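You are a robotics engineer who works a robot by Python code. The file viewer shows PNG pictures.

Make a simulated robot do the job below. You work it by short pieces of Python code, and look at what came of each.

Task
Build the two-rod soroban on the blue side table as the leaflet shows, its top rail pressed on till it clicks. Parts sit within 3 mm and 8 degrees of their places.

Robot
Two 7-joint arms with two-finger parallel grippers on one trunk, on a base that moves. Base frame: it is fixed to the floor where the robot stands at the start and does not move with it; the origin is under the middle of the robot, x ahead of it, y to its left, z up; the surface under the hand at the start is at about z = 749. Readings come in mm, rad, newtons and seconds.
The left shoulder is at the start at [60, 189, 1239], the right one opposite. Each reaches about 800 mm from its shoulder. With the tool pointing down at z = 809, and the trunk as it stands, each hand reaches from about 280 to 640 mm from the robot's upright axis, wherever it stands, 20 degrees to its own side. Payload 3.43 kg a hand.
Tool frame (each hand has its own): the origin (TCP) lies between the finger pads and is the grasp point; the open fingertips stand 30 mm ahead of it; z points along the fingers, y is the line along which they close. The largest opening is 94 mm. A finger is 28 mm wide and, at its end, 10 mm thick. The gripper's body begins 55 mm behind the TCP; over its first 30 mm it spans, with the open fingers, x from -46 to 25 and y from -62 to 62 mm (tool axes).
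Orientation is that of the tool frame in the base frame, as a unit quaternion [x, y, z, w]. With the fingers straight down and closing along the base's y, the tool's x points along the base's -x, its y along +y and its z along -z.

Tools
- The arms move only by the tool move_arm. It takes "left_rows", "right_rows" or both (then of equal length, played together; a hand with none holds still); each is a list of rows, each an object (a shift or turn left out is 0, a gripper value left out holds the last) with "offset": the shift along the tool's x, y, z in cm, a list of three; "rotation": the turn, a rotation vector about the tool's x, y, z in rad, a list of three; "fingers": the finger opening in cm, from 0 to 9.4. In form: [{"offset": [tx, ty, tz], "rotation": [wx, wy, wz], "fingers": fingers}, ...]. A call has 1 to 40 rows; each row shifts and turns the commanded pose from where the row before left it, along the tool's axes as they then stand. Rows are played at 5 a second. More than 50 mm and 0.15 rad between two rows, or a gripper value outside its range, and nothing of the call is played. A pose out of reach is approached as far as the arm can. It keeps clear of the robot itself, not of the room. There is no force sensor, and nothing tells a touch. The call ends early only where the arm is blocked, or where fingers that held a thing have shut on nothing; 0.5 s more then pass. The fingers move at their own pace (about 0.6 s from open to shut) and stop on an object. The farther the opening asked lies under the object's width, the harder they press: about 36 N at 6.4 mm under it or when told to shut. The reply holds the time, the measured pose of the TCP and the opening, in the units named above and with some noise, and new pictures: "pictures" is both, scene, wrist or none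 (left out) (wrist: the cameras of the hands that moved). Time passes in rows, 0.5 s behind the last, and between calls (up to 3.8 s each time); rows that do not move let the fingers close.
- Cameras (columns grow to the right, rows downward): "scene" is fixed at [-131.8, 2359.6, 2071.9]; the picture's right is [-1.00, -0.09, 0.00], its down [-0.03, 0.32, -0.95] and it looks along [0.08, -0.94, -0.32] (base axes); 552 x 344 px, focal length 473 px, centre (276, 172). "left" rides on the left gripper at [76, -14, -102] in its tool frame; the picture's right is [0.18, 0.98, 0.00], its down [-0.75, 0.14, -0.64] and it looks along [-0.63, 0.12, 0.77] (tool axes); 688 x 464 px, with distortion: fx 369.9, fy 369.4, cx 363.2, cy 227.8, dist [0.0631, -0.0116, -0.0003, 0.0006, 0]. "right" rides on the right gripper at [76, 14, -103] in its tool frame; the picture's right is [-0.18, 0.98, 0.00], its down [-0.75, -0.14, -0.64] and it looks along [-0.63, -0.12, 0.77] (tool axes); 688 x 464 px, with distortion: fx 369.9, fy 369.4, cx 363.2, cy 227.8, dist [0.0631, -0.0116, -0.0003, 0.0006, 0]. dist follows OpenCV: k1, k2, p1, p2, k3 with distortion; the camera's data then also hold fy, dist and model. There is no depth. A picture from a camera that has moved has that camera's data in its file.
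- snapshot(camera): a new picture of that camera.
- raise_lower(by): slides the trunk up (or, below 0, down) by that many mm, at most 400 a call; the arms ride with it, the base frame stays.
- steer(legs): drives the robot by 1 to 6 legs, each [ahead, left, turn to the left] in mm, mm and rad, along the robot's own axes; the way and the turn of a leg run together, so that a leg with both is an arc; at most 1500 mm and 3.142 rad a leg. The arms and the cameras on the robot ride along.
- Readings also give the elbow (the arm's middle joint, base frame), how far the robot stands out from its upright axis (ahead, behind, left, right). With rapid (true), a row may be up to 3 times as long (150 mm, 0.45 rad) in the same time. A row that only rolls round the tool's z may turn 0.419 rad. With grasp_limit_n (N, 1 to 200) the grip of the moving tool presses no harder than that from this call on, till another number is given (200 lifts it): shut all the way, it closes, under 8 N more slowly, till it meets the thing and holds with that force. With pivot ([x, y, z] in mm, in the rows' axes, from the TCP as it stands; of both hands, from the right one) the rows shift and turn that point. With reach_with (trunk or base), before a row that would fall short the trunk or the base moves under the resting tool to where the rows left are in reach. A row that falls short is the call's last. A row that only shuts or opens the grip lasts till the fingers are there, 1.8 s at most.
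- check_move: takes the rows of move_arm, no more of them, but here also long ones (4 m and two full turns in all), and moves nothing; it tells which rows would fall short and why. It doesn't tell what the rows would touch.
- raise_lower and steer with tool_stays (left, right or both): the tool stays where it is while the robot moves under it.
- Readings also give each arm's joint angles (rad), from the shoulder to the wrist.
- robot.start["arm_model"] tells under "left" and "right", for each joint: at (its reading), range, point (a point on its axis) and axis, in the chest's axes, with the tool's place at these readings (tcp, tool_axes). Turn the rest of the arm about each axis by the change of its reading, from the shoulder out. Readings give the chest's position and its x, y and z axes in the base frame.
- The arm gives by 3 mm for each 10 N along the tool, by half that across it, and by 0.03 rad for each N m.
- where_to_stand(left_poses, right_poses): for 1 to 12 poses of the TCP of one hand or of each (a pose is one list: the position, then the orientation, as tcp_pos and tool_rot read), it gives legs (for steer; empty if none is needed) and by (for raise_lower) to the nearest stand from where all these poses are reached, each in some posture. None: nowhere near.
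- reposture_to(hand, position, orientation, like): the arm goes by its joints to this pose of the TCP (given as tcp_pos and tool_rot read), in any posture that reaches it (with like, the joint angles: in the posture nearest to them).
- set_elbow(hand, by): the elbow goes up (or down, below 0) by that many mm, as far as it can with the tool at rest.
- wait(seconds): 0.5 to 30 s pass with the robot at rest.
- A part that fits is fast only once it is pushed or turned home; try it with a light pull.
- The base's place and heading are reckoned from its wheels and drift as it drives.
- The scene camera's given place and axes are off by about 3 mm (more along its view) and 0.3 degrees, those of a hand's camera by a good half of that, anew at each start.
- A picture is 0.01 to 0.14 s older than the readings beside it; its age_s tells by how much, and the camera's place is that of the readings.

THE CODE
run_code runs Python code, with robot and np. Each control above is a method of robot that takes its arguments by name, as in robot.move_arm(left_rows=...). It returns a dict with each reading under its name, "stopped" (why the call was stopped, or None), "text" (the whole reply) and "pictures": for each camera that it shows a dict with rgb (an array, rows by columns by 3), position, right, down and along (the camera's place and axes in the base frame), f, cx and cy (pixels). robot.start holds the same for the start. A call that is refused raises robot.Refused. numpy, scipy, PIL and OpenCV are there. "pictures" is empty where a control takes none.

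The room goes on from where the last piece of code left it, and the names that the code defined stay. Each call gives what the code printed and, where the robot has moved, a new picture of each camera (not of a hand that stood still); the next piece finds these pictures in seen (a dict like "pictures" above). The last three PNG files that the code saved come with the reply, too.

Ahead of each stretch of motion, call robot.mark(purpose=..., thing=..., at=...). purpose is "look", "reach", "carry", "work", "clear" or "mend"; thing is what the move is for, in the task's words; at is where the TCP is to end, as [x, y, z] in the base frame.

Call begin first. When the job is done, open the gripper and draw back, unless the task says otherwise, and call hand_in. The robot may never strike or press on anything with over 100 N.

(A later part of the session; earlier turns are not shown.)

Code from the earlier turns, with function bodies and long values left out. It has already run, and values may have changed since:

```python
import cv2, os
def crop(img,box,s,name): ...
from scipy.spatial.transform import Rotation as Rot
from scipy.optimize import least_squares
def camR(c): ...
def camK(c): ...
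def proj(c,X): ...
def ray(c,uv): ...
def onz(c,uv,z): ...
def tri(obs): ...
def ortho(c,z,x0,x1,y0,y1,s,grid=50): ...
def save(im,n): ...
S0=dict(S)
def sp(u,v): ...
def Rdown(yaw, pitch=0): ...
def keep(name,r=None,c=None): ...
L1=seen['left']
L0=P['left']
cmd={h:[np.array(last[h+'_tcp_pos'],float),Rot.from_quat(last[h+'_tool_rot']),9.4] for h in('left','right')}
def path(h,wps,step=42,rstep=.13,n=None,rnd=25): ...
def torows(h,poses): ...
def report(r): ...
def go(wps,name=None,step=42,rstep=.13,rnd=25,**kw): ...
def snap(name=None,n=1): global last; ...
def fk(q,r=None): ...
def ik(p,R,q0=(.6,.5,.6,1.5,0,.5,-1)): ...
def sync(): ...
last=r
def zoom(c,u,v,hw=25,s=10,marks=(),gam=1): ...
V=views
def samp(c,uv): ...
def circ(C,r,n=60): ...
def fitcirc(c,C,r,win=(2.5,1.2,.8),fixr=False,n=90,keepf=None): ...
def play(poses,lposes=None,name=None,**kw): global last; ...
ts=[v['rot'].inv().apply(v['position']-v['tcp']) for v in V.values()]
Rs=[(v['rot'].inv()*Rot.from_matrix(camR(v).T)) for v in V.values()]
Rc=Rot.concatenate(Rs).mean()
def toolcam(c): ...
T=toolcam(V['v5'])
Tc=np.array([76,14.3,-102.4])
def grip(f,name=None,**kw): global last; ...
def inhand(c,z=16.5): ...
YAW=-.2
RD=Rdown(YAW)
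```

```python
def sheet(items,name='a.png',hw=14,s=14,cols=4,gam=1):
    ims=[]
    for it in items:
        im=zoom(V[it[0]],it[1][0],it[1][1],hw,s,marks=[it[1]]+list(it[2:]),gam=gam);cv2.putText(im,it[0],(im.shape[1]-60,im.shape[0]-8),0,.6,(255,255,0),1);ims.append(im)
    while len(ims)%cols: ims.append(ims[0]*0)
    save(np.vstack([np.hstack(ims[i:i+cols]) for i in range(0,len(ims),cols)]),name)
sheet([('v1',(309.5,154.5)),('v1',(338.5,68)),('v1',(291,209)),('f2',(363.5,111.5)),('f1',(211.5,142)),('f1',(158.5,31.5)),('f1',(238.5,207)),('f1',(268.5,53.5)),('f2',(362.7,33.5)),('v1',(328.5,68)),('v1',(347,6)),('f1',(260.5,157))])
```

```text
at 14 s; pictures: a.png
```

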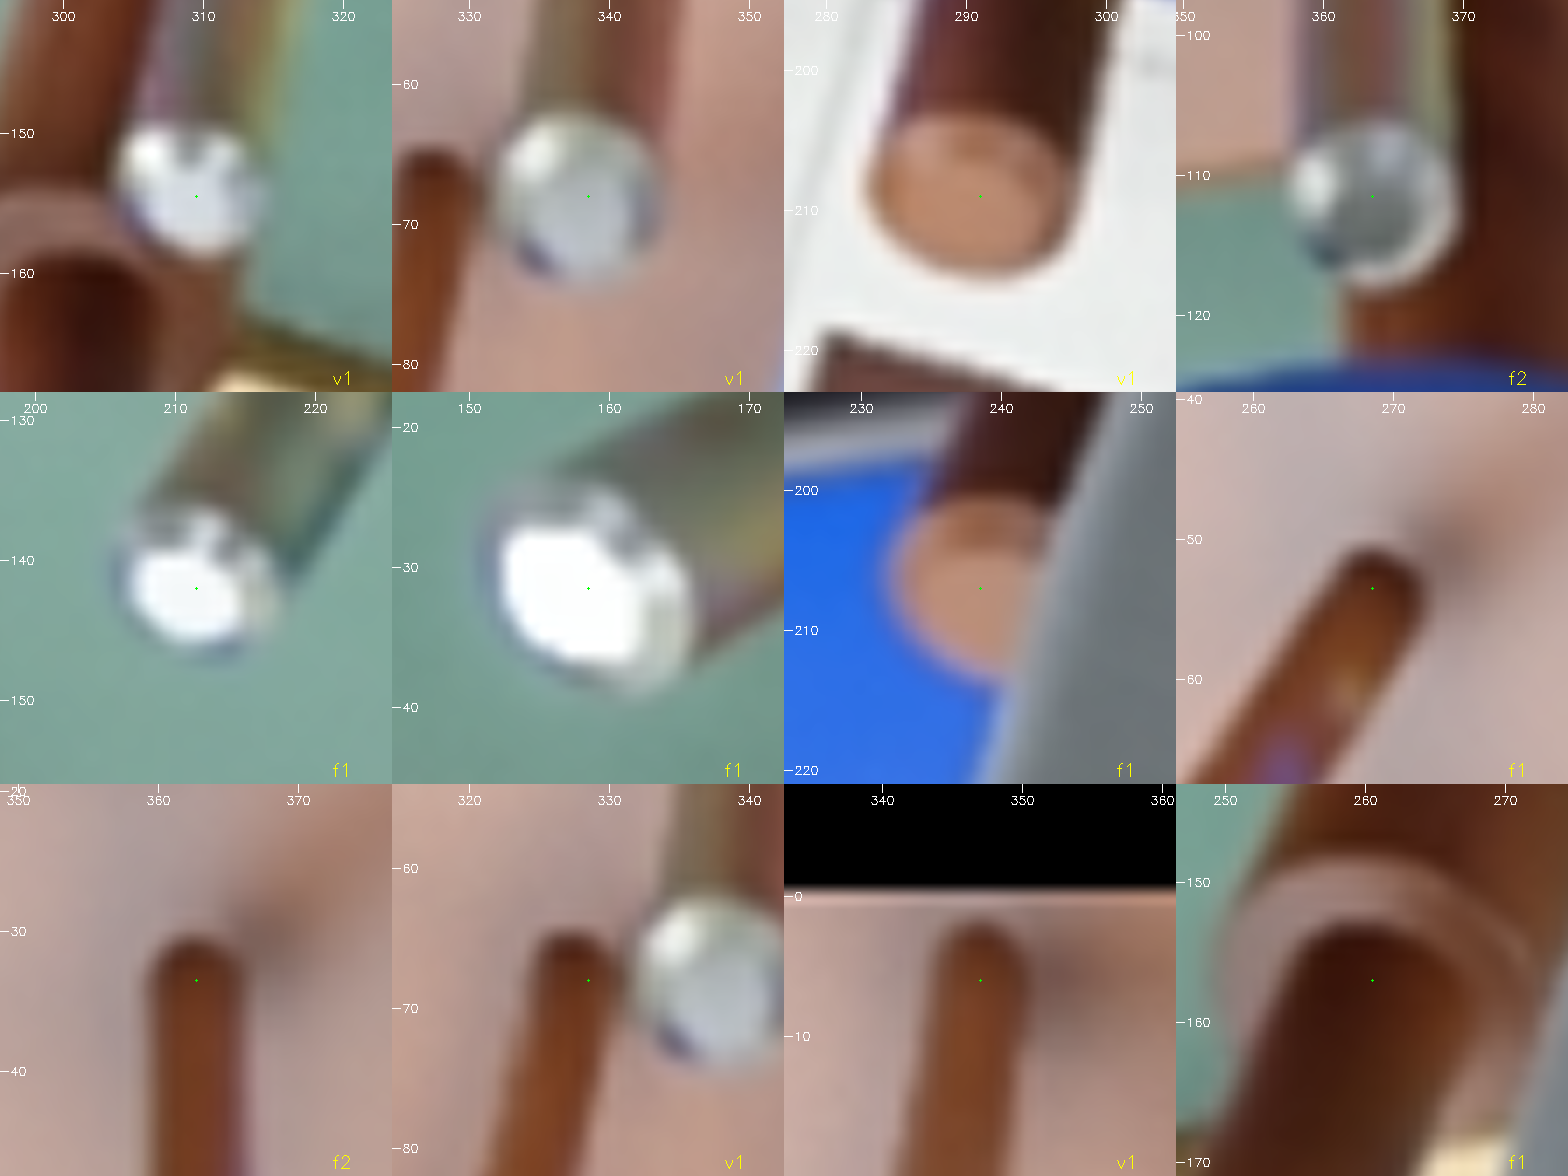

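```python
OBS={}
def ob(v,p,uv,s=.35): OBS[(v,p)]=(np.array(uv,float),s)
for v,p,uv in [('v1','Tt',(309,154.8)),('f2','Tt',(363.7,112.6)),('f1','Tt',(210.8,142.5)),('v1','Ot',(337.9,68.9)),('f1','Ot',(157.3,32)),('v1','Ft',(290.2,210.2)),('f1','Ft',(238.2,208.3)),('f1','Tb',(268.3,54)),('f2','Tb',(362.5,33.8)),('v1','Tb',(327.4,67.4))]: ob(v,p,uv)
PT={'Tt':[487,-444,942],'Ot':[436,-433.5,942],'Ft':[530,-453,942],'Tb':[487,-444,780],'r1':[587.8,-312.2,772],'r2':[481.3,-534.6,772],'y1':[498.2,-350.2,772],'b1':[609,-223.3,772],'r3':[543,-220,772]}
def obbead(v,p,win=(3,1.5,.8),keepf=None):
    c=V[v];C,r,e=fitcirc(c,PT[p],21,win=win,keepf=keepf);ob(v,p,proj(c,C),.25);print(v,p,C,round(r,2),round(e,2))
for v,p in [('v1','r1'),('v1','r2'),('v1','y1'),('v4','r1'),('v4','b1'),('v5','r1'),('v5','b1'),('g1','r1'),('f1','r1'),('f1','r2'),('f1','y1'),('f1','r3'),('f2','r1'),('f2','r2'),('f2','y1'),('g1','r3')]: obbead(v,p)
PT['h4']=[644,-142.5,771];PT['h3']=[601.5,-135,771]
for v in('v5','g1','f1','v4'):
    for p,r0 in(('h4',5.2),('h3',3.7)):
        if (v,p)==('v4','h4'):continue
        C,r,e=fitcirc(V[v],PT[p],r0,win=(2.5,1.5,.8));print(v,p,C,round(r,2),round(e,2));ob(v,p,proj(V[v],C),.4)
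def adj(c,d):
    o=dict(c);M=Rot.from_rotvec(d[3:]).apply(camR(c));o['right'],o['down'],o['along']=M;o['position']=c['position']+d[:3];return o
AV={}
def BA(extra=None,quiet=False):
    vs=sorted({k[0] for k in OBS});ps=sorted({k[1] for k in OBS});nv=len(vs)
    byv={v:[k for k in OBS if k[0]==v] for v in vs}
    idx={v:[ps.index(k[1]) for k in byv[v]] for v in vs};uv={v:np.array([OBS[k][0] for k in byv[v]]) for v in vs};sg={v:np.array([OBS[k][1] for k in byv[v]])[:,None] for v in vs}
    def cam(x,i):
        c=V[vs[i]];d=x[6+6*i:12+6*i];return adj(c,d+np.r_[c['rot'].apply(x[:3]),c['rot'].apply(x[3:6])])
    def f(x):
        X=x[6+6*nv:].reshape(-1,3)
        o=[x[:6]/np.r_[[1.7]*3,[.003]*3],(x[6:6+6*nv].reshape(-1,6)/np.r_[[.6]*3,[.002]*3]).ravel()]
        for i,v in enumerate(vs): o.append(((proj(cam(x,i),X[idx[v]])-uv[v])/sg[v]).ravel())
        if extra: o.append(extra(dict(zip(ps,X))))
        return np.concatenate(o)
    s=least_squares(f,np.r_[np.zeros(6+6*nv),np.ravel([PT[p] for p in ps])],x_scale='jac',loss='soft_l1',f_scale=2,max_nfev=30)
    x=s.x;print('mount',x[:6],'rms',np.sqrt(np.mean(s.fun**2)))
    for p,X in zip(ps,x[6+6*nv:].reshape(-1,3)): PT[p]=X;print(p,X,end='; ')
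    print()
    for i,v in enumerate(vs):
        AV[v]=cam(x,i)
        if not quiet: print(v,x[6+6*i:12+6*i],np.abs(proj(AV[v],[PT[k[1]] for k in byv[v]])-uv[v]).max().round(2))
    return x[:6]
def ex(D):
    zs=np.array([D[k][2] for k in D if k[0] in 'rby' and len(k)==2])
    return np.r_[(D['Tt']-D['Tb'])[:2]/.2,(zs-zs.mean())/.2,(D['Tt'][2]-D['Ot'][2])/.1]
mount=BA(ex)
def incam(v,X): # world point -> nominal tool coordinates as seen by the adjusted camera
    c=AV[v];return Tc+Rc.apply((np.array(X)-c['position'])@camR(c).T)
print(incam('f2',PT['Tt']),incam('f2',PT['Tt']+[0,0,52]))
```

```text
v1 r1 [ 587.568 -311.967  772.   ] 21.07 0.09
v1 r2 [ 481.274 -534.752  772.   ] 21.1 0.12
v1 y1 [ 498.25  -350.258  772.   ] 21.2 0.03
v4 r1 [ 588.6   -312.895  772.   ] 21.13 0.07
v4 b1 [ 608.788 -223.911  772.   ] 21.1 0.07
v5 r1 [ 589.139 -311.501  772.   ] 21.15 0.06
v5 b1 [ 609.385 -222.37   772.   ] 21.06 0.06
g1 r1 [ 589.213 -311.324  772.   ] 21.1 0.04
f1 r1 [ 589.44  -310.838  772.   ] 21.16 0.09
f1 r2 [ 482.564 -534.878  772.   ] 21.2 0.1
f1 y1 [ 499.675 -349.409  772.   ] 21.29 0.06
f1 r3 [ 544.944 -217.982  772.   ] 21.17 0.11
f2 r1 [ 586.918 -310.866  772.   ] 21.12 0.09
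f2 r2 [ 480.5   -534.224  772.   ] 21.13 0.12
f2 y1 [ 497.215 -349.251  772.   ] 21.38 0.05
g1 r3 [ 544.5   -218.539  772.   ] 21.11 0.02
v5 h4 [ 641.373 -142.106  771.   ] 5.39 0.04
v5 h3 [ 600.705 -133.98   771.   ] 3.66 0.03
g1 h4 [ 640.603 -142.573  771.   ] 5.38 0.05
g1 h3 [ 600.261 -134.543  771.   ] 3.66 0.0
f1 h4 [ 642.198 -141.965  771.   ] 5.32 0.03
f1 h3 [ 601.146 -133.722  771.   ] 3.52 0.07
v4 h3 [ 600.27 -135.31  771.  ] 3.6 0.02
mount [-0.391 -0.446 -0.029 -0.002 -0.002  0.002] rms 0.3815506622927567
Ft [ 526.872 -453.446  949.046]; Ot [ 436.611 -433.331  944.535]; Tb [ 487.192 -444.571  782.203]; Tt [ 487.296 -444.538  944.546]; b1 [ 609.762 -222.953  772.547]; h3 [ 602.038 -134.038  769.839]; h4 [ 643.344 -142.161  769.553]; r1 [ 589.362 -311.61   772.545]; r2 [ 482.205 -534.485  772.568]; r3 [ 545.    -218.862  772.538]; y1 [ 499.572 -349.856  772.549]; 
f1 [-0.869 -0.06  -0.839 -0.001  0.    -0.   ] 0.32
f2 [ 0.567 -0.459 -0.002  0.    -0.001 -0.001] 0.13
g1 [-0.061 -0.045  0.435  0.    -0.    -0.001] 0.07
v1 [ 0.097  0.098  0.383 -0.001 -0.     0.   ] 0.16
v4 [ 0.198  0.766 -0.039  0.002 -0.     0.   ] 0.09
v5 [-0.04  -0.213 -0.045 -0.     0.     0.   ] 0.07
[ 0.194  0.337 81.918] [ 0.258  0.598 29.918]
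at 14 s; pictures: none, as the robot has not moved
```

```python
def down(xy,zs,R=None,name=None,**kw):
    p,R0,f=cmd['right'];R=R or R0
    return play([(np.array([xy[0],xy[1],z],float),R,f) for z in zs],name=name,**kw)
xy=cmd['right'][0][:2]+[-.5,.2]
down(xy,[1005,986,978,973,966,954],name='i1')
print(inhand(V['i1']))
```

```text
t 15.7 tcp [ 486.3 -444.   953.9] err [-0.2 -0.2 -0.1] rot err [0.004 0.002 0.006] open 41.2 chest z 1235.0 
(array([6.446, 2.389, 7.159]), np.float64(0.34763630628567554))
at 16 s; pictures: scene, right
```

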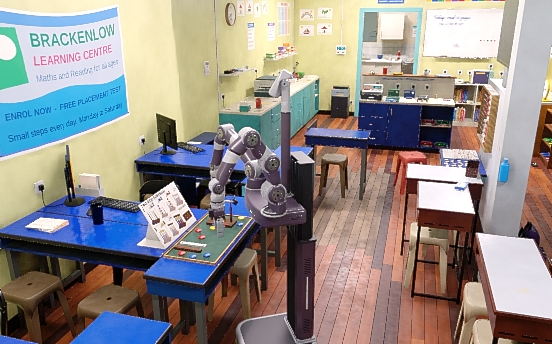

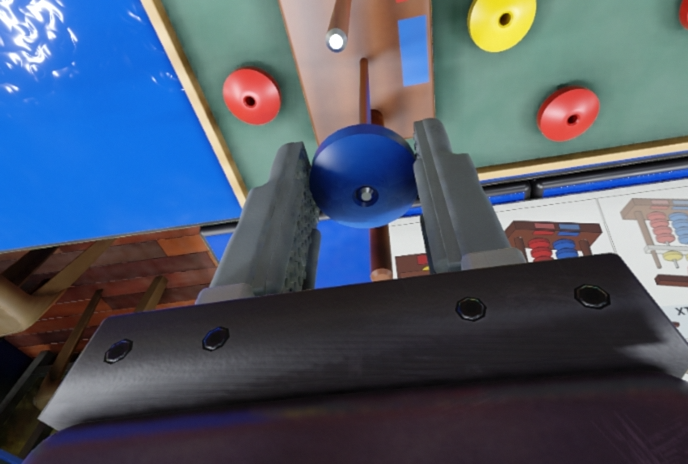

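```python
down(xy,[936,914,903])
robot.mark(purpose='clear',thing='blue bead',at=[xy[0],xy[1],1000])
grip(6.0,name='o1')
for c,nm,uv in [(V['v0'],'r2',(386,249)),(V['v0'],'y2',(382,160)),(V['v0'],'b2',(471,140)),(L1,'b3',(259,17)),(L1,'b4',(255,93)),(L0,'b3',(367,127)),(L0,'b4',(373,181)),(L0,'r4',(342,218)),(L0,'y1',(61,100)),(V['v1'],'r4',(664,222))]:
    print(nm,fitcirc(c,onz(c,uv,772.5),21,fixr=True))
```

```text
t 16.7 tcp [ 486.9 -443.7  902. ] err [ 0.4  0.1 -1. ] rot err [0.004 0.002 0.002] open 41.2 chest z 1235.8 
t 17.3 tcp [ 486.7 -442.2  902.2] err [ 0.2  1.6 -0.8] rot err [0.004 0.004 0.002] open 59.8 chest z 1235.6 
r2 (array([ 485.735, -530.66 ,  772.5  ]), 21, np.float64(0.2131762638411221))
y2 (array([ 348.736, -515.354,  772.5  ]), 21, np.float64(0.2179338320458033))
b2 (array([ 340.274, -417.255,  772.5  ]), 21, np.float64(0.20240438781141812))
b3 (array([468.028,  -1.488, 772.5  ]), 21, np.float64(0.11296013503595859))
b4 (array([543.524,  20.827, 772.5  ]), 21, np.float64(0.2868819443357662))
b3 (array([469.054,   2.226, 772.5  ]), 21, np.float64(0.17602613887755858))
b4 (array([544.477,  25.304, 772.5  ]), 21, np.float64(0.23174814377076203))
r4 (array([617.641,  -5.913, 772.5  ]), 21, np.float64(0.22791386155092574))
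y1 (array([ 506.589, -349.251,  772.5  ]), 21, np.float64(0.3115976000589793))
r4 (array([611.652, -10.408, 772.5  ]), 21, np.float64(0.1707024609003085))
at 17 s; pictures: scene, right
```

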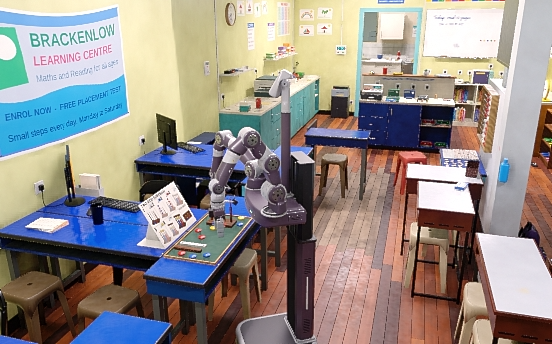

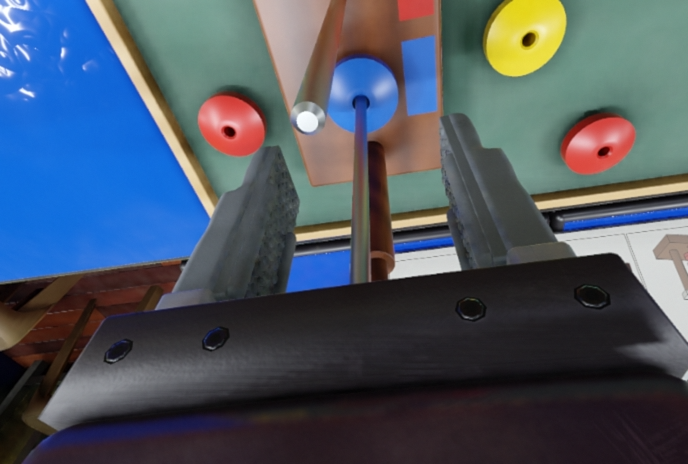

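```python
def scene(n=6):
    xs=[robot.snapshot(camera='scene')['pictures']['scene'] for i in range(n)]
    c=dict(xs[0]);c['rgb']=np.mean([x['rgb'] for x in xs],0).round().astype(np.uint8);return c
S1=scene()
o=[]
for c,rr,h in [(S1,last,'left'),(S0,robot.start,'left'),(S1,last,'right')]:
    p=np.array(rr[h+'_tcp_pos']);R=Rot.from_quat(rr[h+'_tool_rot'])
    pts=[(x,0,z) for x in(-46,25) for z in range(-55,-180,-10)]+[(x,y,z) for x in(-14,14) for y in (47,) for z in range(30,-50,-10)]
    m=proj(c,p+R.apply(pts))-.5;u=proj(c,p+[0,0,80])
    o.append(zoom(c,u[0],u[1],30,14,marks=[m],gam=.7)[:,150:-150])
save(np.hstack(o),'a.png')
v=ray(AV['f1'],(260.5,157.5));t=np.linalg.norm((PT['Ft']-AV['f1']['position'])[:2])/np.linalg.norm(v[:2]);print('shoulder',AV['f1']['position']+t*v)
```

```text
shoulder [ 527.231 -453.155  887.864]
at 17 s; pictures: a.png
```

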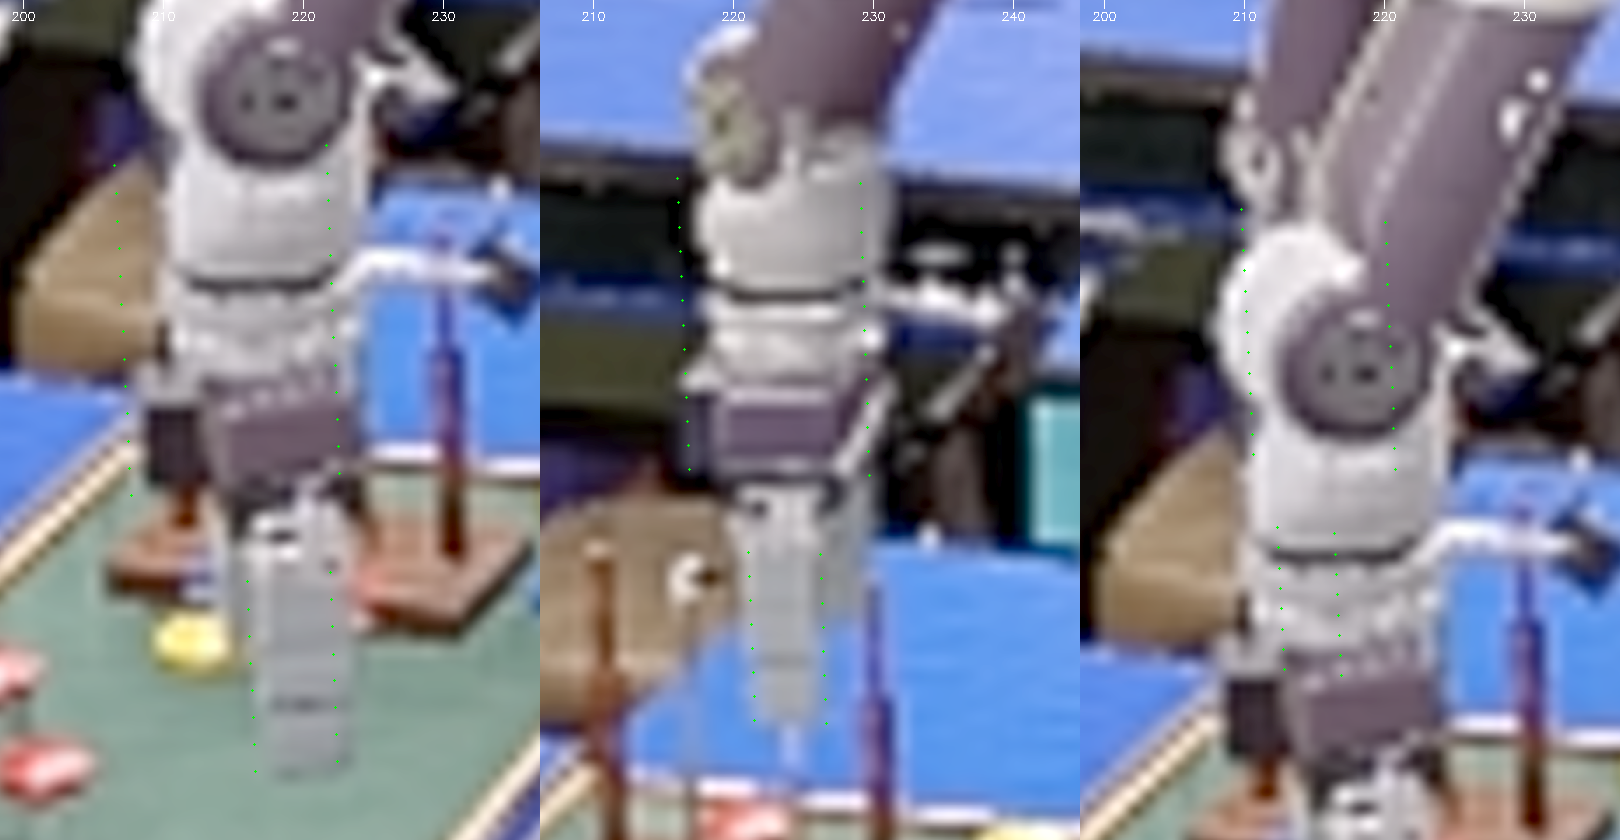

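```python
robot.mark(purpose='reach',thing='blue bead',at=[333,-420,788])
go([((xy[0],xy[1],1005),),((332,-420,1000),)],name='h2',rnd=18)
PT['b2']=np.array([336,-420,772.5]);PT['y2']=np.array([345,-519,772.5])
obbead('h2','b2',win=(5,3,1.5,.8));obbead('h2','y2',win=(5,3,1.5,.8));obbead('h2','r2')
PT['Nt']=PT['Tt']+PT['Ot']-PT['Ft'];PT['Nt'][2]=949
sheet([('h2',proj(V['h2'],PT['Nt'])),('i1',proj(V['i1'],PT['Ot'])),('i1',proj(V['i1'],PT['Ft'])),('o1',proj(V['o1'],PT['Ot']))],hw=20,s=10)
```

```text
t 19.5 tcp [ 328.1 -418.4  999.4] err [-3.9  1.6 -0.6] rot err [0.004 0.002 0.002] open 59.8 chest z 1235.8 
h2 b2 [ 337.033 -419.419  772.5  ] 21.07 0.01
h2 y2 [ 344.508 -518.151  772.5  ] 21.19 0.06
h2 r2 [ 481.443 -534.607  772.568] 21.08 0.19
at 20 s; pictures: scene, right, a.png
```

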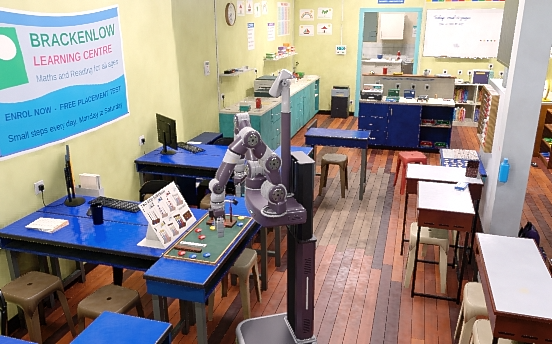

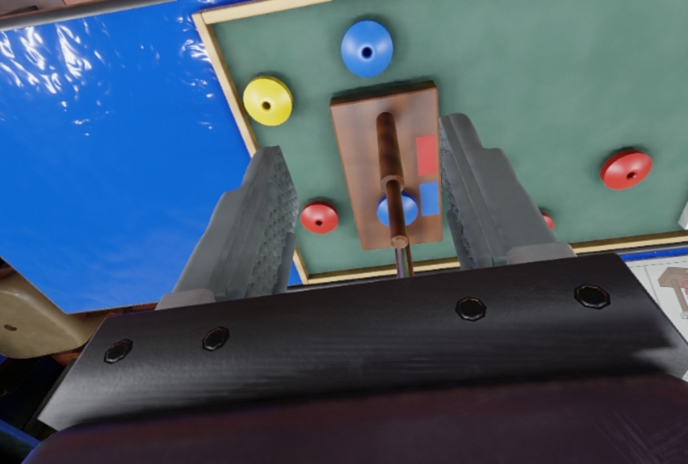

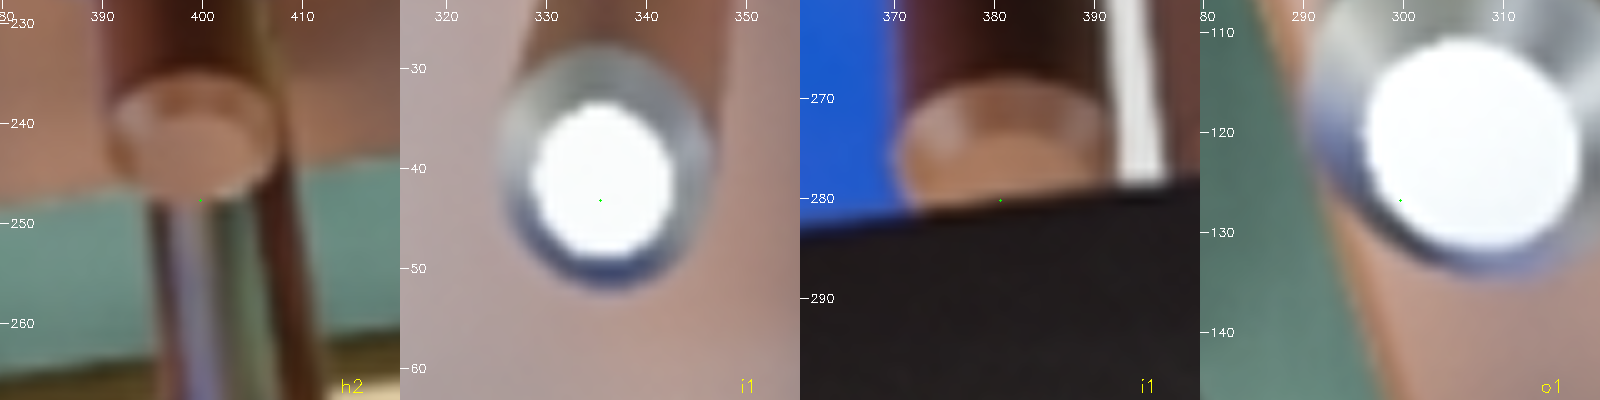

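```python
ob('h2','Nt',(398.8,243.3));ob('i1','Ot',(335.6,41.2));ob('o1','Ot',(306.8,121.2));ob('i1','Ft',(381,278.3),.7)
for v in('i1','o1'):
    for p in('r1','r2','y1'): obbead(v,p)
obbead('h2','r3')
print(last['right_joint angles'],last['chest position'],last['robot x, y, heading'])
go([((333,-419.5,822),)],name='h3')
print(last['right_joint angles'],last['chest position'])
obbead('h3','b2');obbead('h3','y2')
```

```text
i1 r1 [ 588.11  -312.116  772.545] 21.04 0.1
i1 r2 [ 481.711 -534.751  772.568] 21.09 0.06
i1 y1 [ 498.818 -350.329  772.549] 21.08 0.08
o1 r1 [ 588.23  -309.768  772.545] 21.1 0.06
o1 r2 [ 481.786 -533.284  772.568] 21.13 0.07
o1 y1 [ 498.695 -348.222  772.549] 21.1 0.03
h2 r3 [ 542.737 -219.857  772.538] 20.95 0.14
[1.44, 0.562, 0.15, 2.299, 0.0, 0.133, -0.892] [76.8, -12.2, 1235.8] [75.4, -10.3, 0.349]
t 21.3 tcp [ 329.6 -418.3  819.5] err [-3.4  1.2 -2.5] rot err [0.004 0.002 0.002] open 59.8 chest z 1237.8 
[1.431, 1.157, 0.227, 1.972, 0.007, -0.211, -0.89] [77.0, -10.9, 1237.8]
h3 b2 [ 337.617 -418.718  772.5  ] 21.01 0.05
h3 y2 [ 345.198 -517.577  772.5  ] 21.17 0.07
at 21 s; pictures: scene, right
```

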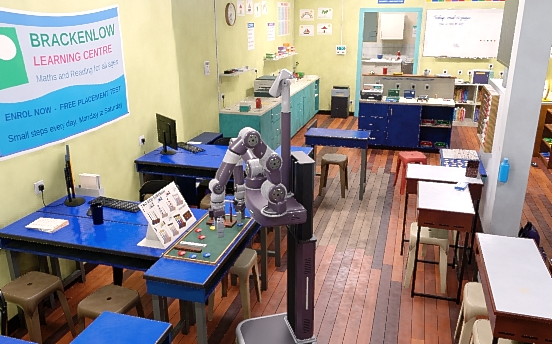

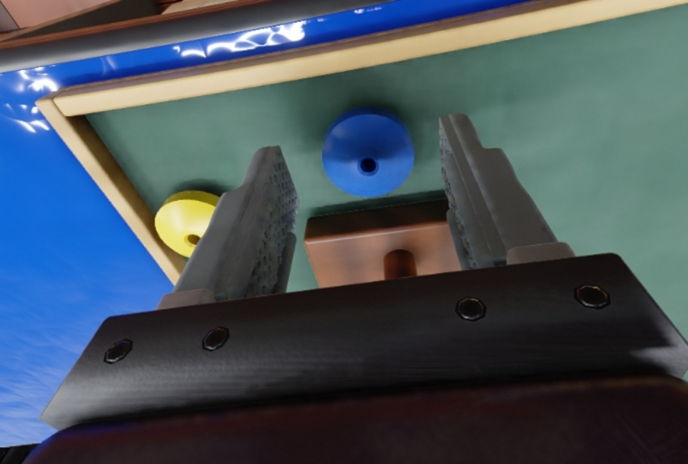

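```python
cmd['right'][1]=Rot.from_rotvec([.0032,.0027,.003])*RD
def totool(c,X): return Tc+Rc.apply((np.array(X)-c['position'])@camR(c).T)
def fromtool(c,x): return c['position']+Rc.inv().apply(np.array(x)-Tc)@camR(c)
def pickbead(v,p,name,want=(0,.4,15.6),R=None):
    R=R or RD;c=V[v]
    C,r,e=fitcirc(c,PT[p],21.05,win=(3,1.5,.8));assert e<.2 and abs(r-21.05)<.35,(C,r,e)
    tcp=fromtool(c,(0,0,0));d=C-R.apply(want)-tcp;print('bead',C,'shift',d)
    go([(cmd['right'][0]+d,R)])
    grip(0,name=name,grasp_limit_n=20)
    b,e=inhand(V[name],15.6);print('in hand',b,e);return b
bh=pickbead('h3','b2','g2',want=(-2.5,.4,15.6))
```

```text
bead [ 337.618 -418.716  772.5  ] shift [  4.458  -0.424 -31.93 ]
t 22.2 tcp [ 334.9 -421.2  790.4] err [-2.558 -1.276  0.33 ] rot err [ 0.     0.    -0.002] open 59.8 chest z 1237.9 
t 23.6 tcp [ 335.2 -420.8  790.5] err [-2.258 -0.876  0.43 ] rot err [-0.002  0.004 -0.006] open 41.2 chest z 1237.8 
in hand [-1.804  0.138 17.045] 0.16776839414939815
at 24 s; pictures: scene, right
```

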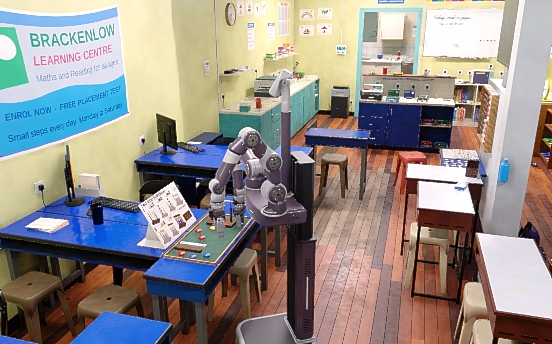

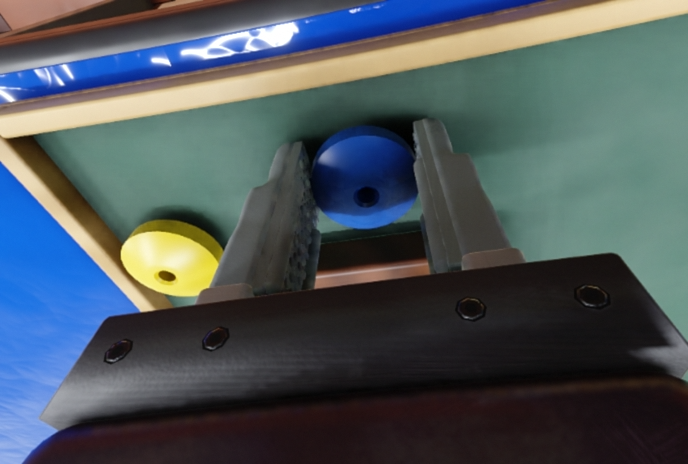

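```python
mount=BA(ex,quiet=True)
robot.mark(purpose='carry',thing='blue bead',at=[486,-444,903])
p=cmd['right'][0]
go([((p[0]-6,p[1]+1,1012),),((485.5,-444,1022),)],name='f3',rnd=22)
def tipfit(c,X):
    # chamfer's outer circle of the rod tip
    best=None
    for dx in(-2,0,2):
        for dy in(-2,0,2):
            C,r,e=fitcirc(c,np.array(X)+[dx,dy,-1.5],3,win=(1.5,.8,.5),fixr=True,n=40)
            d=circ((0,0,0),1,40);g=np.linalg.norm(samp(c,proj(c,C+2.4*d))-samp(c,proj(c,C+3.6*d)),axis=1);sc=np.sqrt(g).mean()
            if best is None or sc>best[0]: best=(sc,C)
    return best[1]+[0,0,1.5]
def align(v,rod,b0):
    c=V[v];T=toolcam(c);C,r,e=fitcirc(T,b0,21,win=(1,.6,.4));b=Tc+(C-Tc)*21.0/r
    tip=tipfit(c,PT[rod]);d=(tip-fromtool(c,b))[:2]
    print('in hand',b,round(e,2),'tip',tip,'shift',d)
    u=proj(c,tip)
    save(np.hstack([zoom(c,u[0],u[1],15,20,marks=[proj(c,circ(tip-[0,0,1.5],3,30)),u]),zoom(c,365,175,60,5,marks=[proj(T,circ(b,21)),proj(T,circ(b-[0,0,6],3.65,20))],gam=.6)]),'a.png')
    return d
d=align('f3','Tt',bh)
```

```text
mount [-0.577 -0.477 -0.038 -0.002 -0.002  0.001] rms 0.3708570369996673
Ft [ 527.18  -453.248  948.91 ]; Nt [ 323.45  -406.948 1028.854]; Ot [ 436.897 -433.166  944.387]; Tb [ 487.519 -444.406  782.18 ]; Tt [ 487.624 -444.392  944.401]; b1 [ 609.785 -222.902  772.837]; b2 [ 338.234 -418.929  772.841]; h3 [ 602.068 -134.082  770.029]; h4 [ 643.339 -142.178  769.755]; r1 [ 589.462 -311.416  772.839]; r2 [ 482.517 -534.21   772.865]; r3 [ 545.114 -218.884  772.812]; y1 [ 499.811 -349.722  772.842]; y2 [ 345.568 -517.509  772.838]; 
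t 26.3 tcp [ 488.5 -445.  1023.7] err [ 3.  -1.   1.7] rot err [-0.006 -0.003 -0.002] open 41.2 chest z 1235.1 
in hand [-1.729  0.304 16.983] 0.17 tip [ 487.268 -443.691  944.401] shift [-3.501  1.052]
at 26 s; pictures: scene, right, a.png
```

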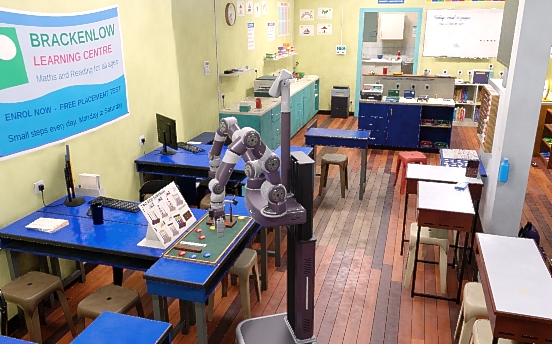

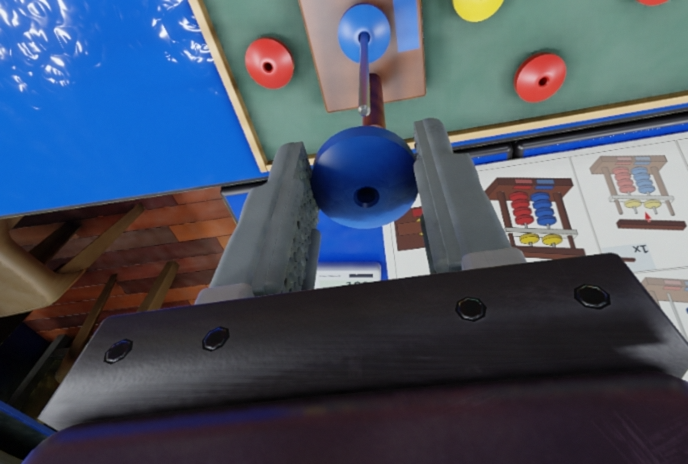

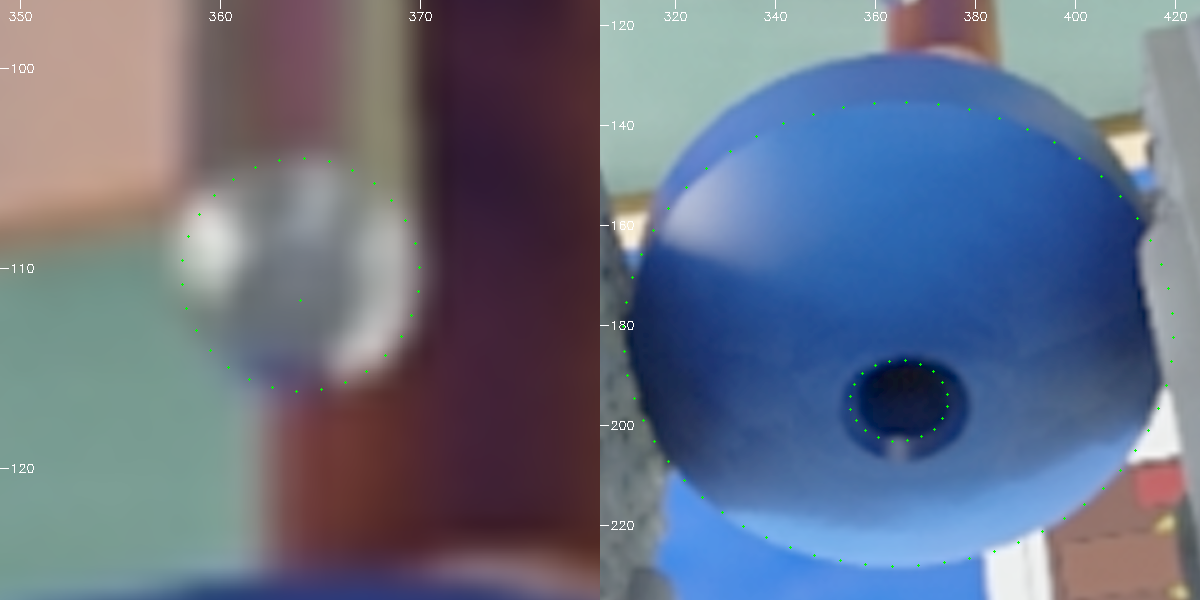

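```python
PT['Nt']=PT['Tt']+PT['Ot']-PT['Ft'];PT['Nt'][2]=948.9
print(onz(AV['h2'],OBS[('h2','Nt')][0],948.9),PT['Nt'])
xy=cmd['right'][0][:2]+d
down(xy,[1000,985,981],name='f4')
def pnp(v,obs):
    c=V[v]
    def f(d): return np.r_[d/np.r_[[.7]*3,[.002]*3],np.concatenate([(proj(cam(d),X)-uv)/s for X,uv,s in obs])]
    def cam(d): return adj(c,d+np.r_[c['rot'].apply(mount[:3]),c['rot'].apply(mount[3:])])
    s=least_squares(f,np.zeros(6),x_scale='jac',loss='soft_l1',f_scale=2);AV[v]=cam(s.x);print('pnp',s.x,'max res',np.abs(s.fun[6:]).max().round(2));return AV[v]
TIPR={'Tt':(3,1.5),'Ot':(3,1.5),'Nt':(4.5,2.),'Ft':(4.5,2.)}
def tipfit(c,k):
    r0,h=TIPR[k];best=None
    for dx in(-1.5,0,1.5):
        for dy in(-1.5,0,1.5):
            C,r,e=fitcirc(c,PT[k]+[dx,dy,-h],r0,win=(1.2,.6,.35),fixr=True,n=40)
            d=circ((0,0,0),1,40);g=np.linalg.norm(samp(c,proj(c,C+(r0-.45)*d))-samp(c,proj(c,C+(r0+.45)*d)),axis=1);sc=np.sqrt(g).mean()
            if best is None or sc>best[0]: best=(sc,C)
    return best[1]+[0,0,h]
def locate(v,beads,tips):
    c=V[v];obs=[];mk=[]
    for p in beads:
        C,r,e=fitcirc(c,PT[p],21,win=(3,1.5,.8))
        if e<.2 and abs(r-21.05)<.3: obs.append((PT[p],proj(c,C),.3));mk.append(proj(c,circ(C,r,30)));ob(v,p,proj(c,C),.25)
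        else: print('skip',p,r,e)
    for k in tips:
        C=tipfit(c,k);obs.append((PT[k],proj(c,C),.7));mk.append(proj(c,circ(C-[0,0,TIPR[k][1]],TIPR[k][0],24)));ob(v,k,proj(c,C),.7)
    return pnp(v,obs),mk
def align(v,rod,b0,beads,tips):
    c,mk=locate(v,beads,tips)
    T=toolcam(c);C,r,e=fitcirc(T,b0,21,win=(1,.6,.4),keepf=lambda d:abs(d[:,1])<.93);b=Tc+(C-Tc)*21.0/r
    w=fromtool(c,b+[0,0,16]);d=(PT[rod]-w)
    print('in hand',b,round(e,2),'shift',d)
    save(zoom(c,380,130,150,3.2,marks=mk+[proj(T,circ(b,21))],gam=.7),'a.png')
    return d
d=align('f4','Tt',bh,['r1','r2','y1'],['Ot'])
```

```text
[ 394.861 -424.065  948.9  ] [ 397.34  -424.309  948.9  ]
t 27.1 tcp [ 482.8 -443.   981.1] err [ 0.801 -0.052  0.1  ] rot err [-0.004 -0.002 -0.006] open 41.2 chest z 1235.1 
pnp [-0.472  0.064  0.241  0.001 -0.001 -0.   ] max res 0.37
in hand [-1.394  0.695 16.252] 0.12 shift [ 2.92  -1.502 -4.822]
at 27 s; pictures: scene, right, a.png
```

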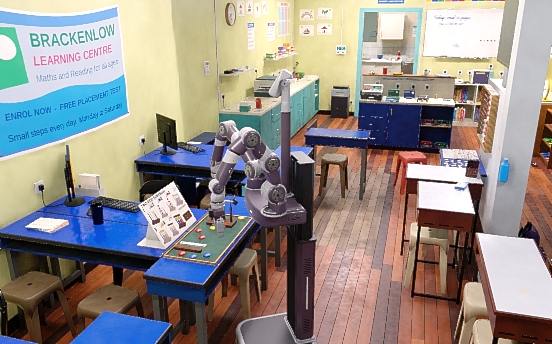

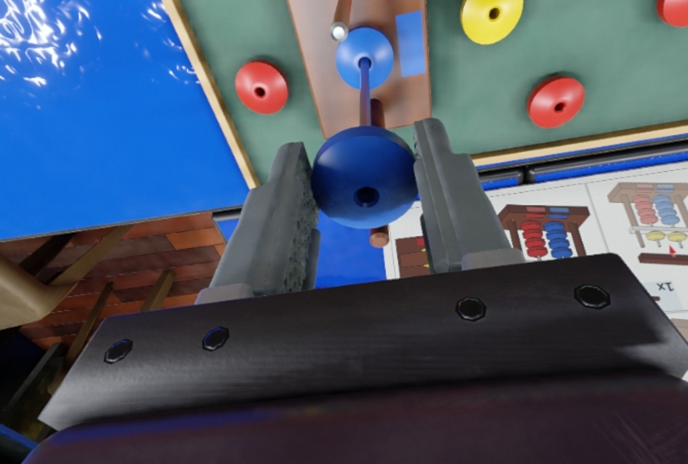

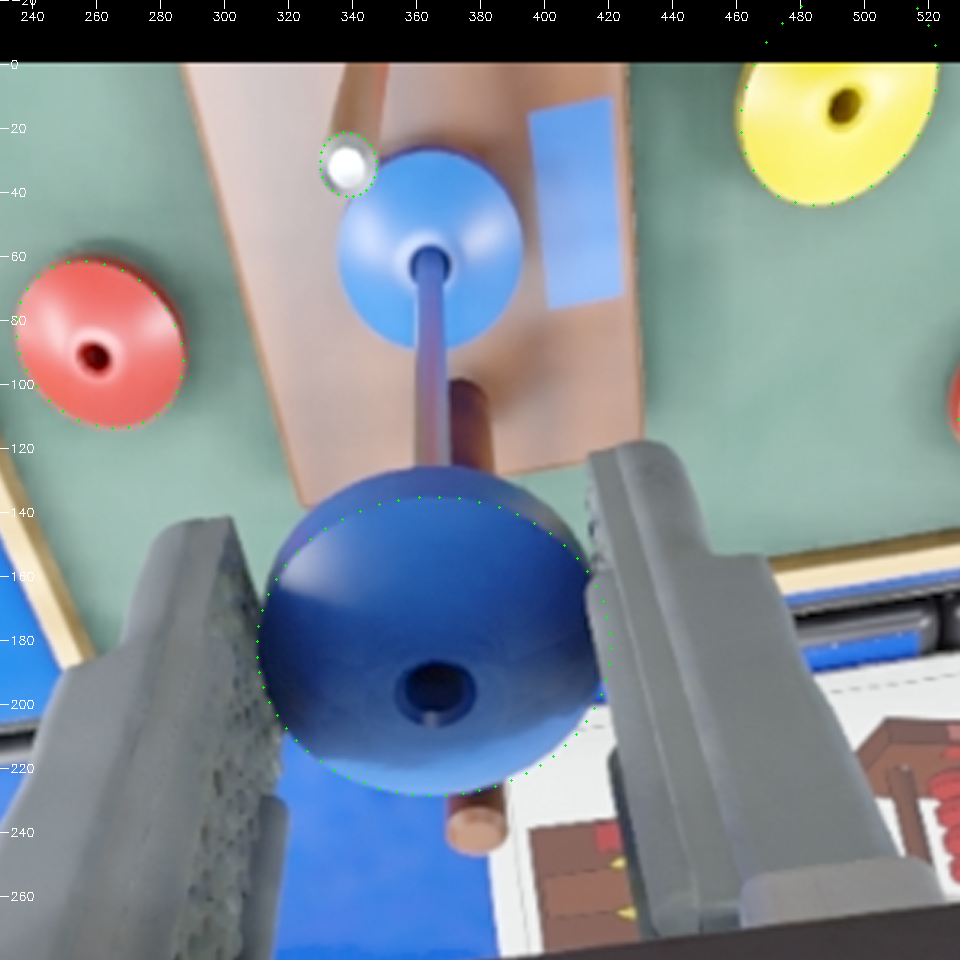

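```python
xy=cmd['right'][0][:2]+d[:2]
down(xy,[979],name='f5')
d=align('f5','Tt',bh,['r1','r2','y1'],['Ot'])
```

```text
t 27.7 tcp [ 485.  -444.6  978.7] err [ 0.08  -0.149 -0.3  ] rot err [-0.004 -0.002 -0.006] open 41.2 chest z 1235.1 
pnp [-0.24  -0.86   0.488  0.003  0.001  0.001] max res 1.53
in hand [-1.653  0.424 16.828] 0.16 shift [-0.153  0.968 -1.434]
at 28 s; pictures: scene, right, a.png
```

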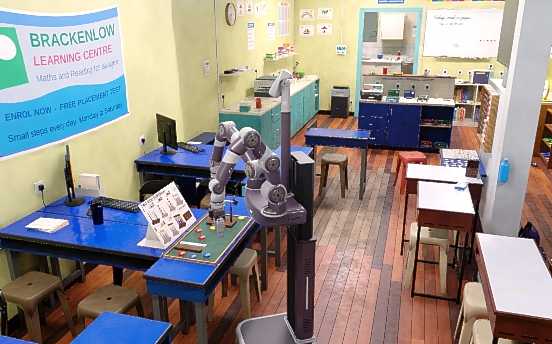

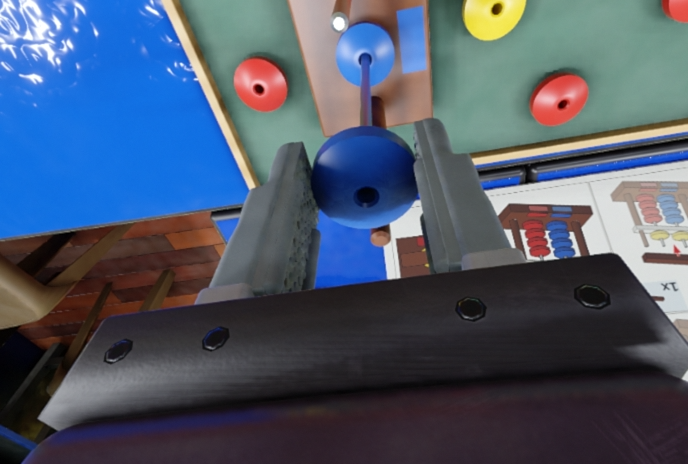

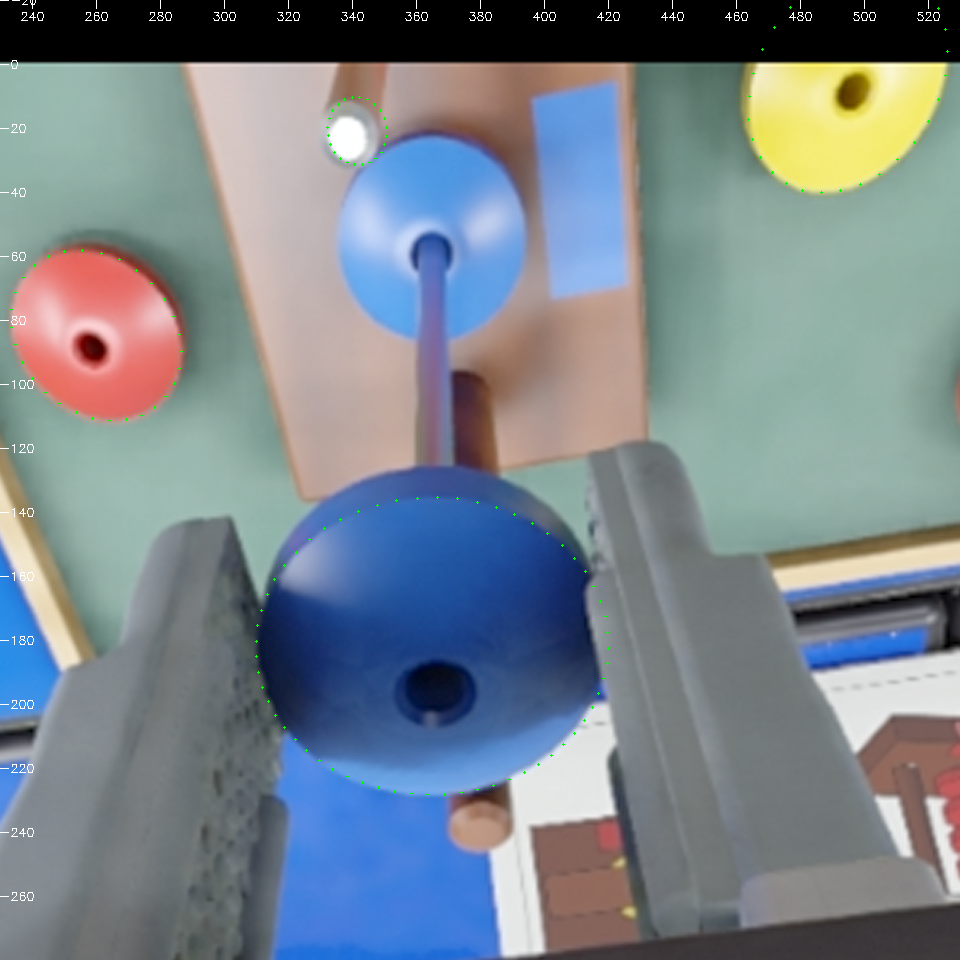

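```python
del OBS[('f5','Ot')]
xy=cmd['right'][0][:2]+[0,.4]
down(xy,[974,967,954,934,914,903],name='i2')
T=toolcam(V['i2']);print(fitcirc(T,bh,21,win=(1,.6,.4),keepf=lambda d:d[:,0]>.3,fixr=True))
save(V['i2']['rgb'],'a.png')
```

```text
t 29.4 tcp [ 485.5 -443.9  906. ] err [0.58  0.151 3.   ] rot err [-0.002 -0.004 -0.004] open 41.2 chest z 1235.1 
(array([-1.669,  0.726, 17.045]), 21, np.float64(0.05342004829788749))
at 29 s; pictures: scene, right, a.png
```

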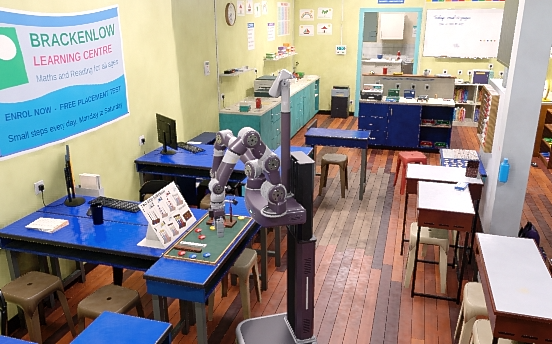

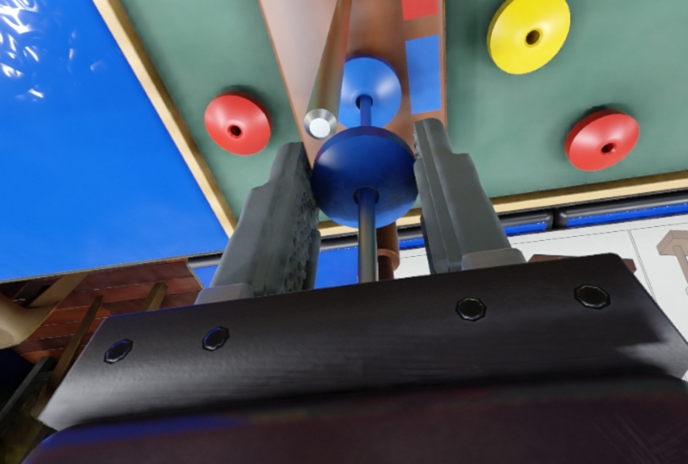

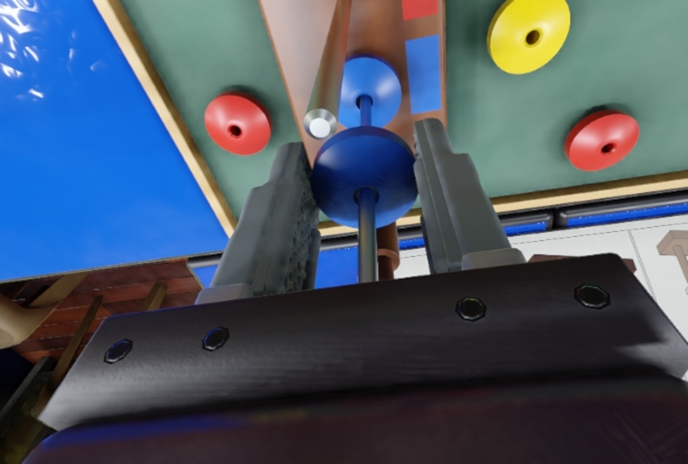

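```python
cmd['right'][1]=Rot.from_rotvec([-.002,-.001,-.003])*RD
def path(h,wps,step=42,rstep=.13,n=None,rnd=25):
    p,R,f=cmd[h];Ps=[p];Rs=[R];Fs=[f]
    for w in wps:
        Ps.append(np.array(w[0],float));Rs.append(w[1] if len(w)>1 and w[1] is not None else Rs[-1]);Fs.append(w[2] if len(w)>2 and w[2] is not None else Fs[-1])
    Ps=np.array(Ps)
    d=[max(np.linalg.norm(Ps[i+1]-Ps[i])/step,(Rs[i].inv()*Rs[i+1]).magnitude()/rstep,1e-6) for i in range(len(Ps)-1)]
    s=np.r_[0,np.cumsum(d)];T=s[-1]
    if T<.15: w=np.ones(1)
    elif T<1.4: w=np.array([.55,.6,.25])
    else: w=np.r_[.55,np.ones(int(np.ceil(T-1.4))),.6,.25]
    ts=np.cumsum(w)/w.sum()*T
    out=[]
    def pos(t): return np.array([np.interp(t,s,Ps[:,k]) for k in range(3)])
    for t in ts:
        i=min(np.searchsorted(s,t,side='right')-1,len(d)-1);a=min((t-s[i])/d[i],1)
        hw=min(rnd/step,t,max(T-t,0))
        pp=np.mean([pos(t+u) for u in np.linspace(-hw,hw,9)],0)
        out.append((pp,Rs[i]*Rot.from_rotvec(a*(Rs[i].inv()*Rs[i+1]).as_rotvec()),Fs[i]+a*(Fs[i+1]-Fs[i])))
    return out
def release(thing,name,f=6.0):
    p=cmd['right'][0];robot.mark(purpose='clear',thing=thing,at=[float(p[0]),float(p[1]),1005]);grip(f,name=name)
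def up(z=1008): p=cmd['right'][0];return ((p[0],p[1],z),)
release('blue bead','o2')
PT['b3']=np.array([466,-3,772.8]);PT['b4']=np.array([542,19,772.8]);PT['r4']=np.array([614,-11,772.8])
robot.mark(purpose='reach',thing='blue bead',at=[466,-3,788])
go([up(),((482,-380,1005),),((466,-3,875),RD),((466,-3,822),)],name='h4')
obbead('h4','b3',win=(5,3,1.5,.8));obbead('h4','b4',win=(5,3,1.5,.8))
save(ortho(V['h4'],766,420,660,-160,120,4,grid=20),'a.png')
save(V['o2']['rgb'],'b.png')
```

```text
t 30.1 tcp [ 482.9 -444.5  902.7] err [-2.02  -0.449 -0.3  ] rot err [ 0.002 -0.001 -0.001] open 60.1 chest z 1235.1 
t 34.6 tcp [466.9  -2.9 822.8] err [0.9 0.1 0.8] rot err [-0.002 -0.002 -0.004] open 60.1 chest z 1238.6 
h4 b3 [465.557   0.13  772.8  ] 20.86 0.06
h4 b4 [540.509  22.179 772.8  ] 21.0 0.1
at 35 s; pictures: scene, right, a.png, b.png
```

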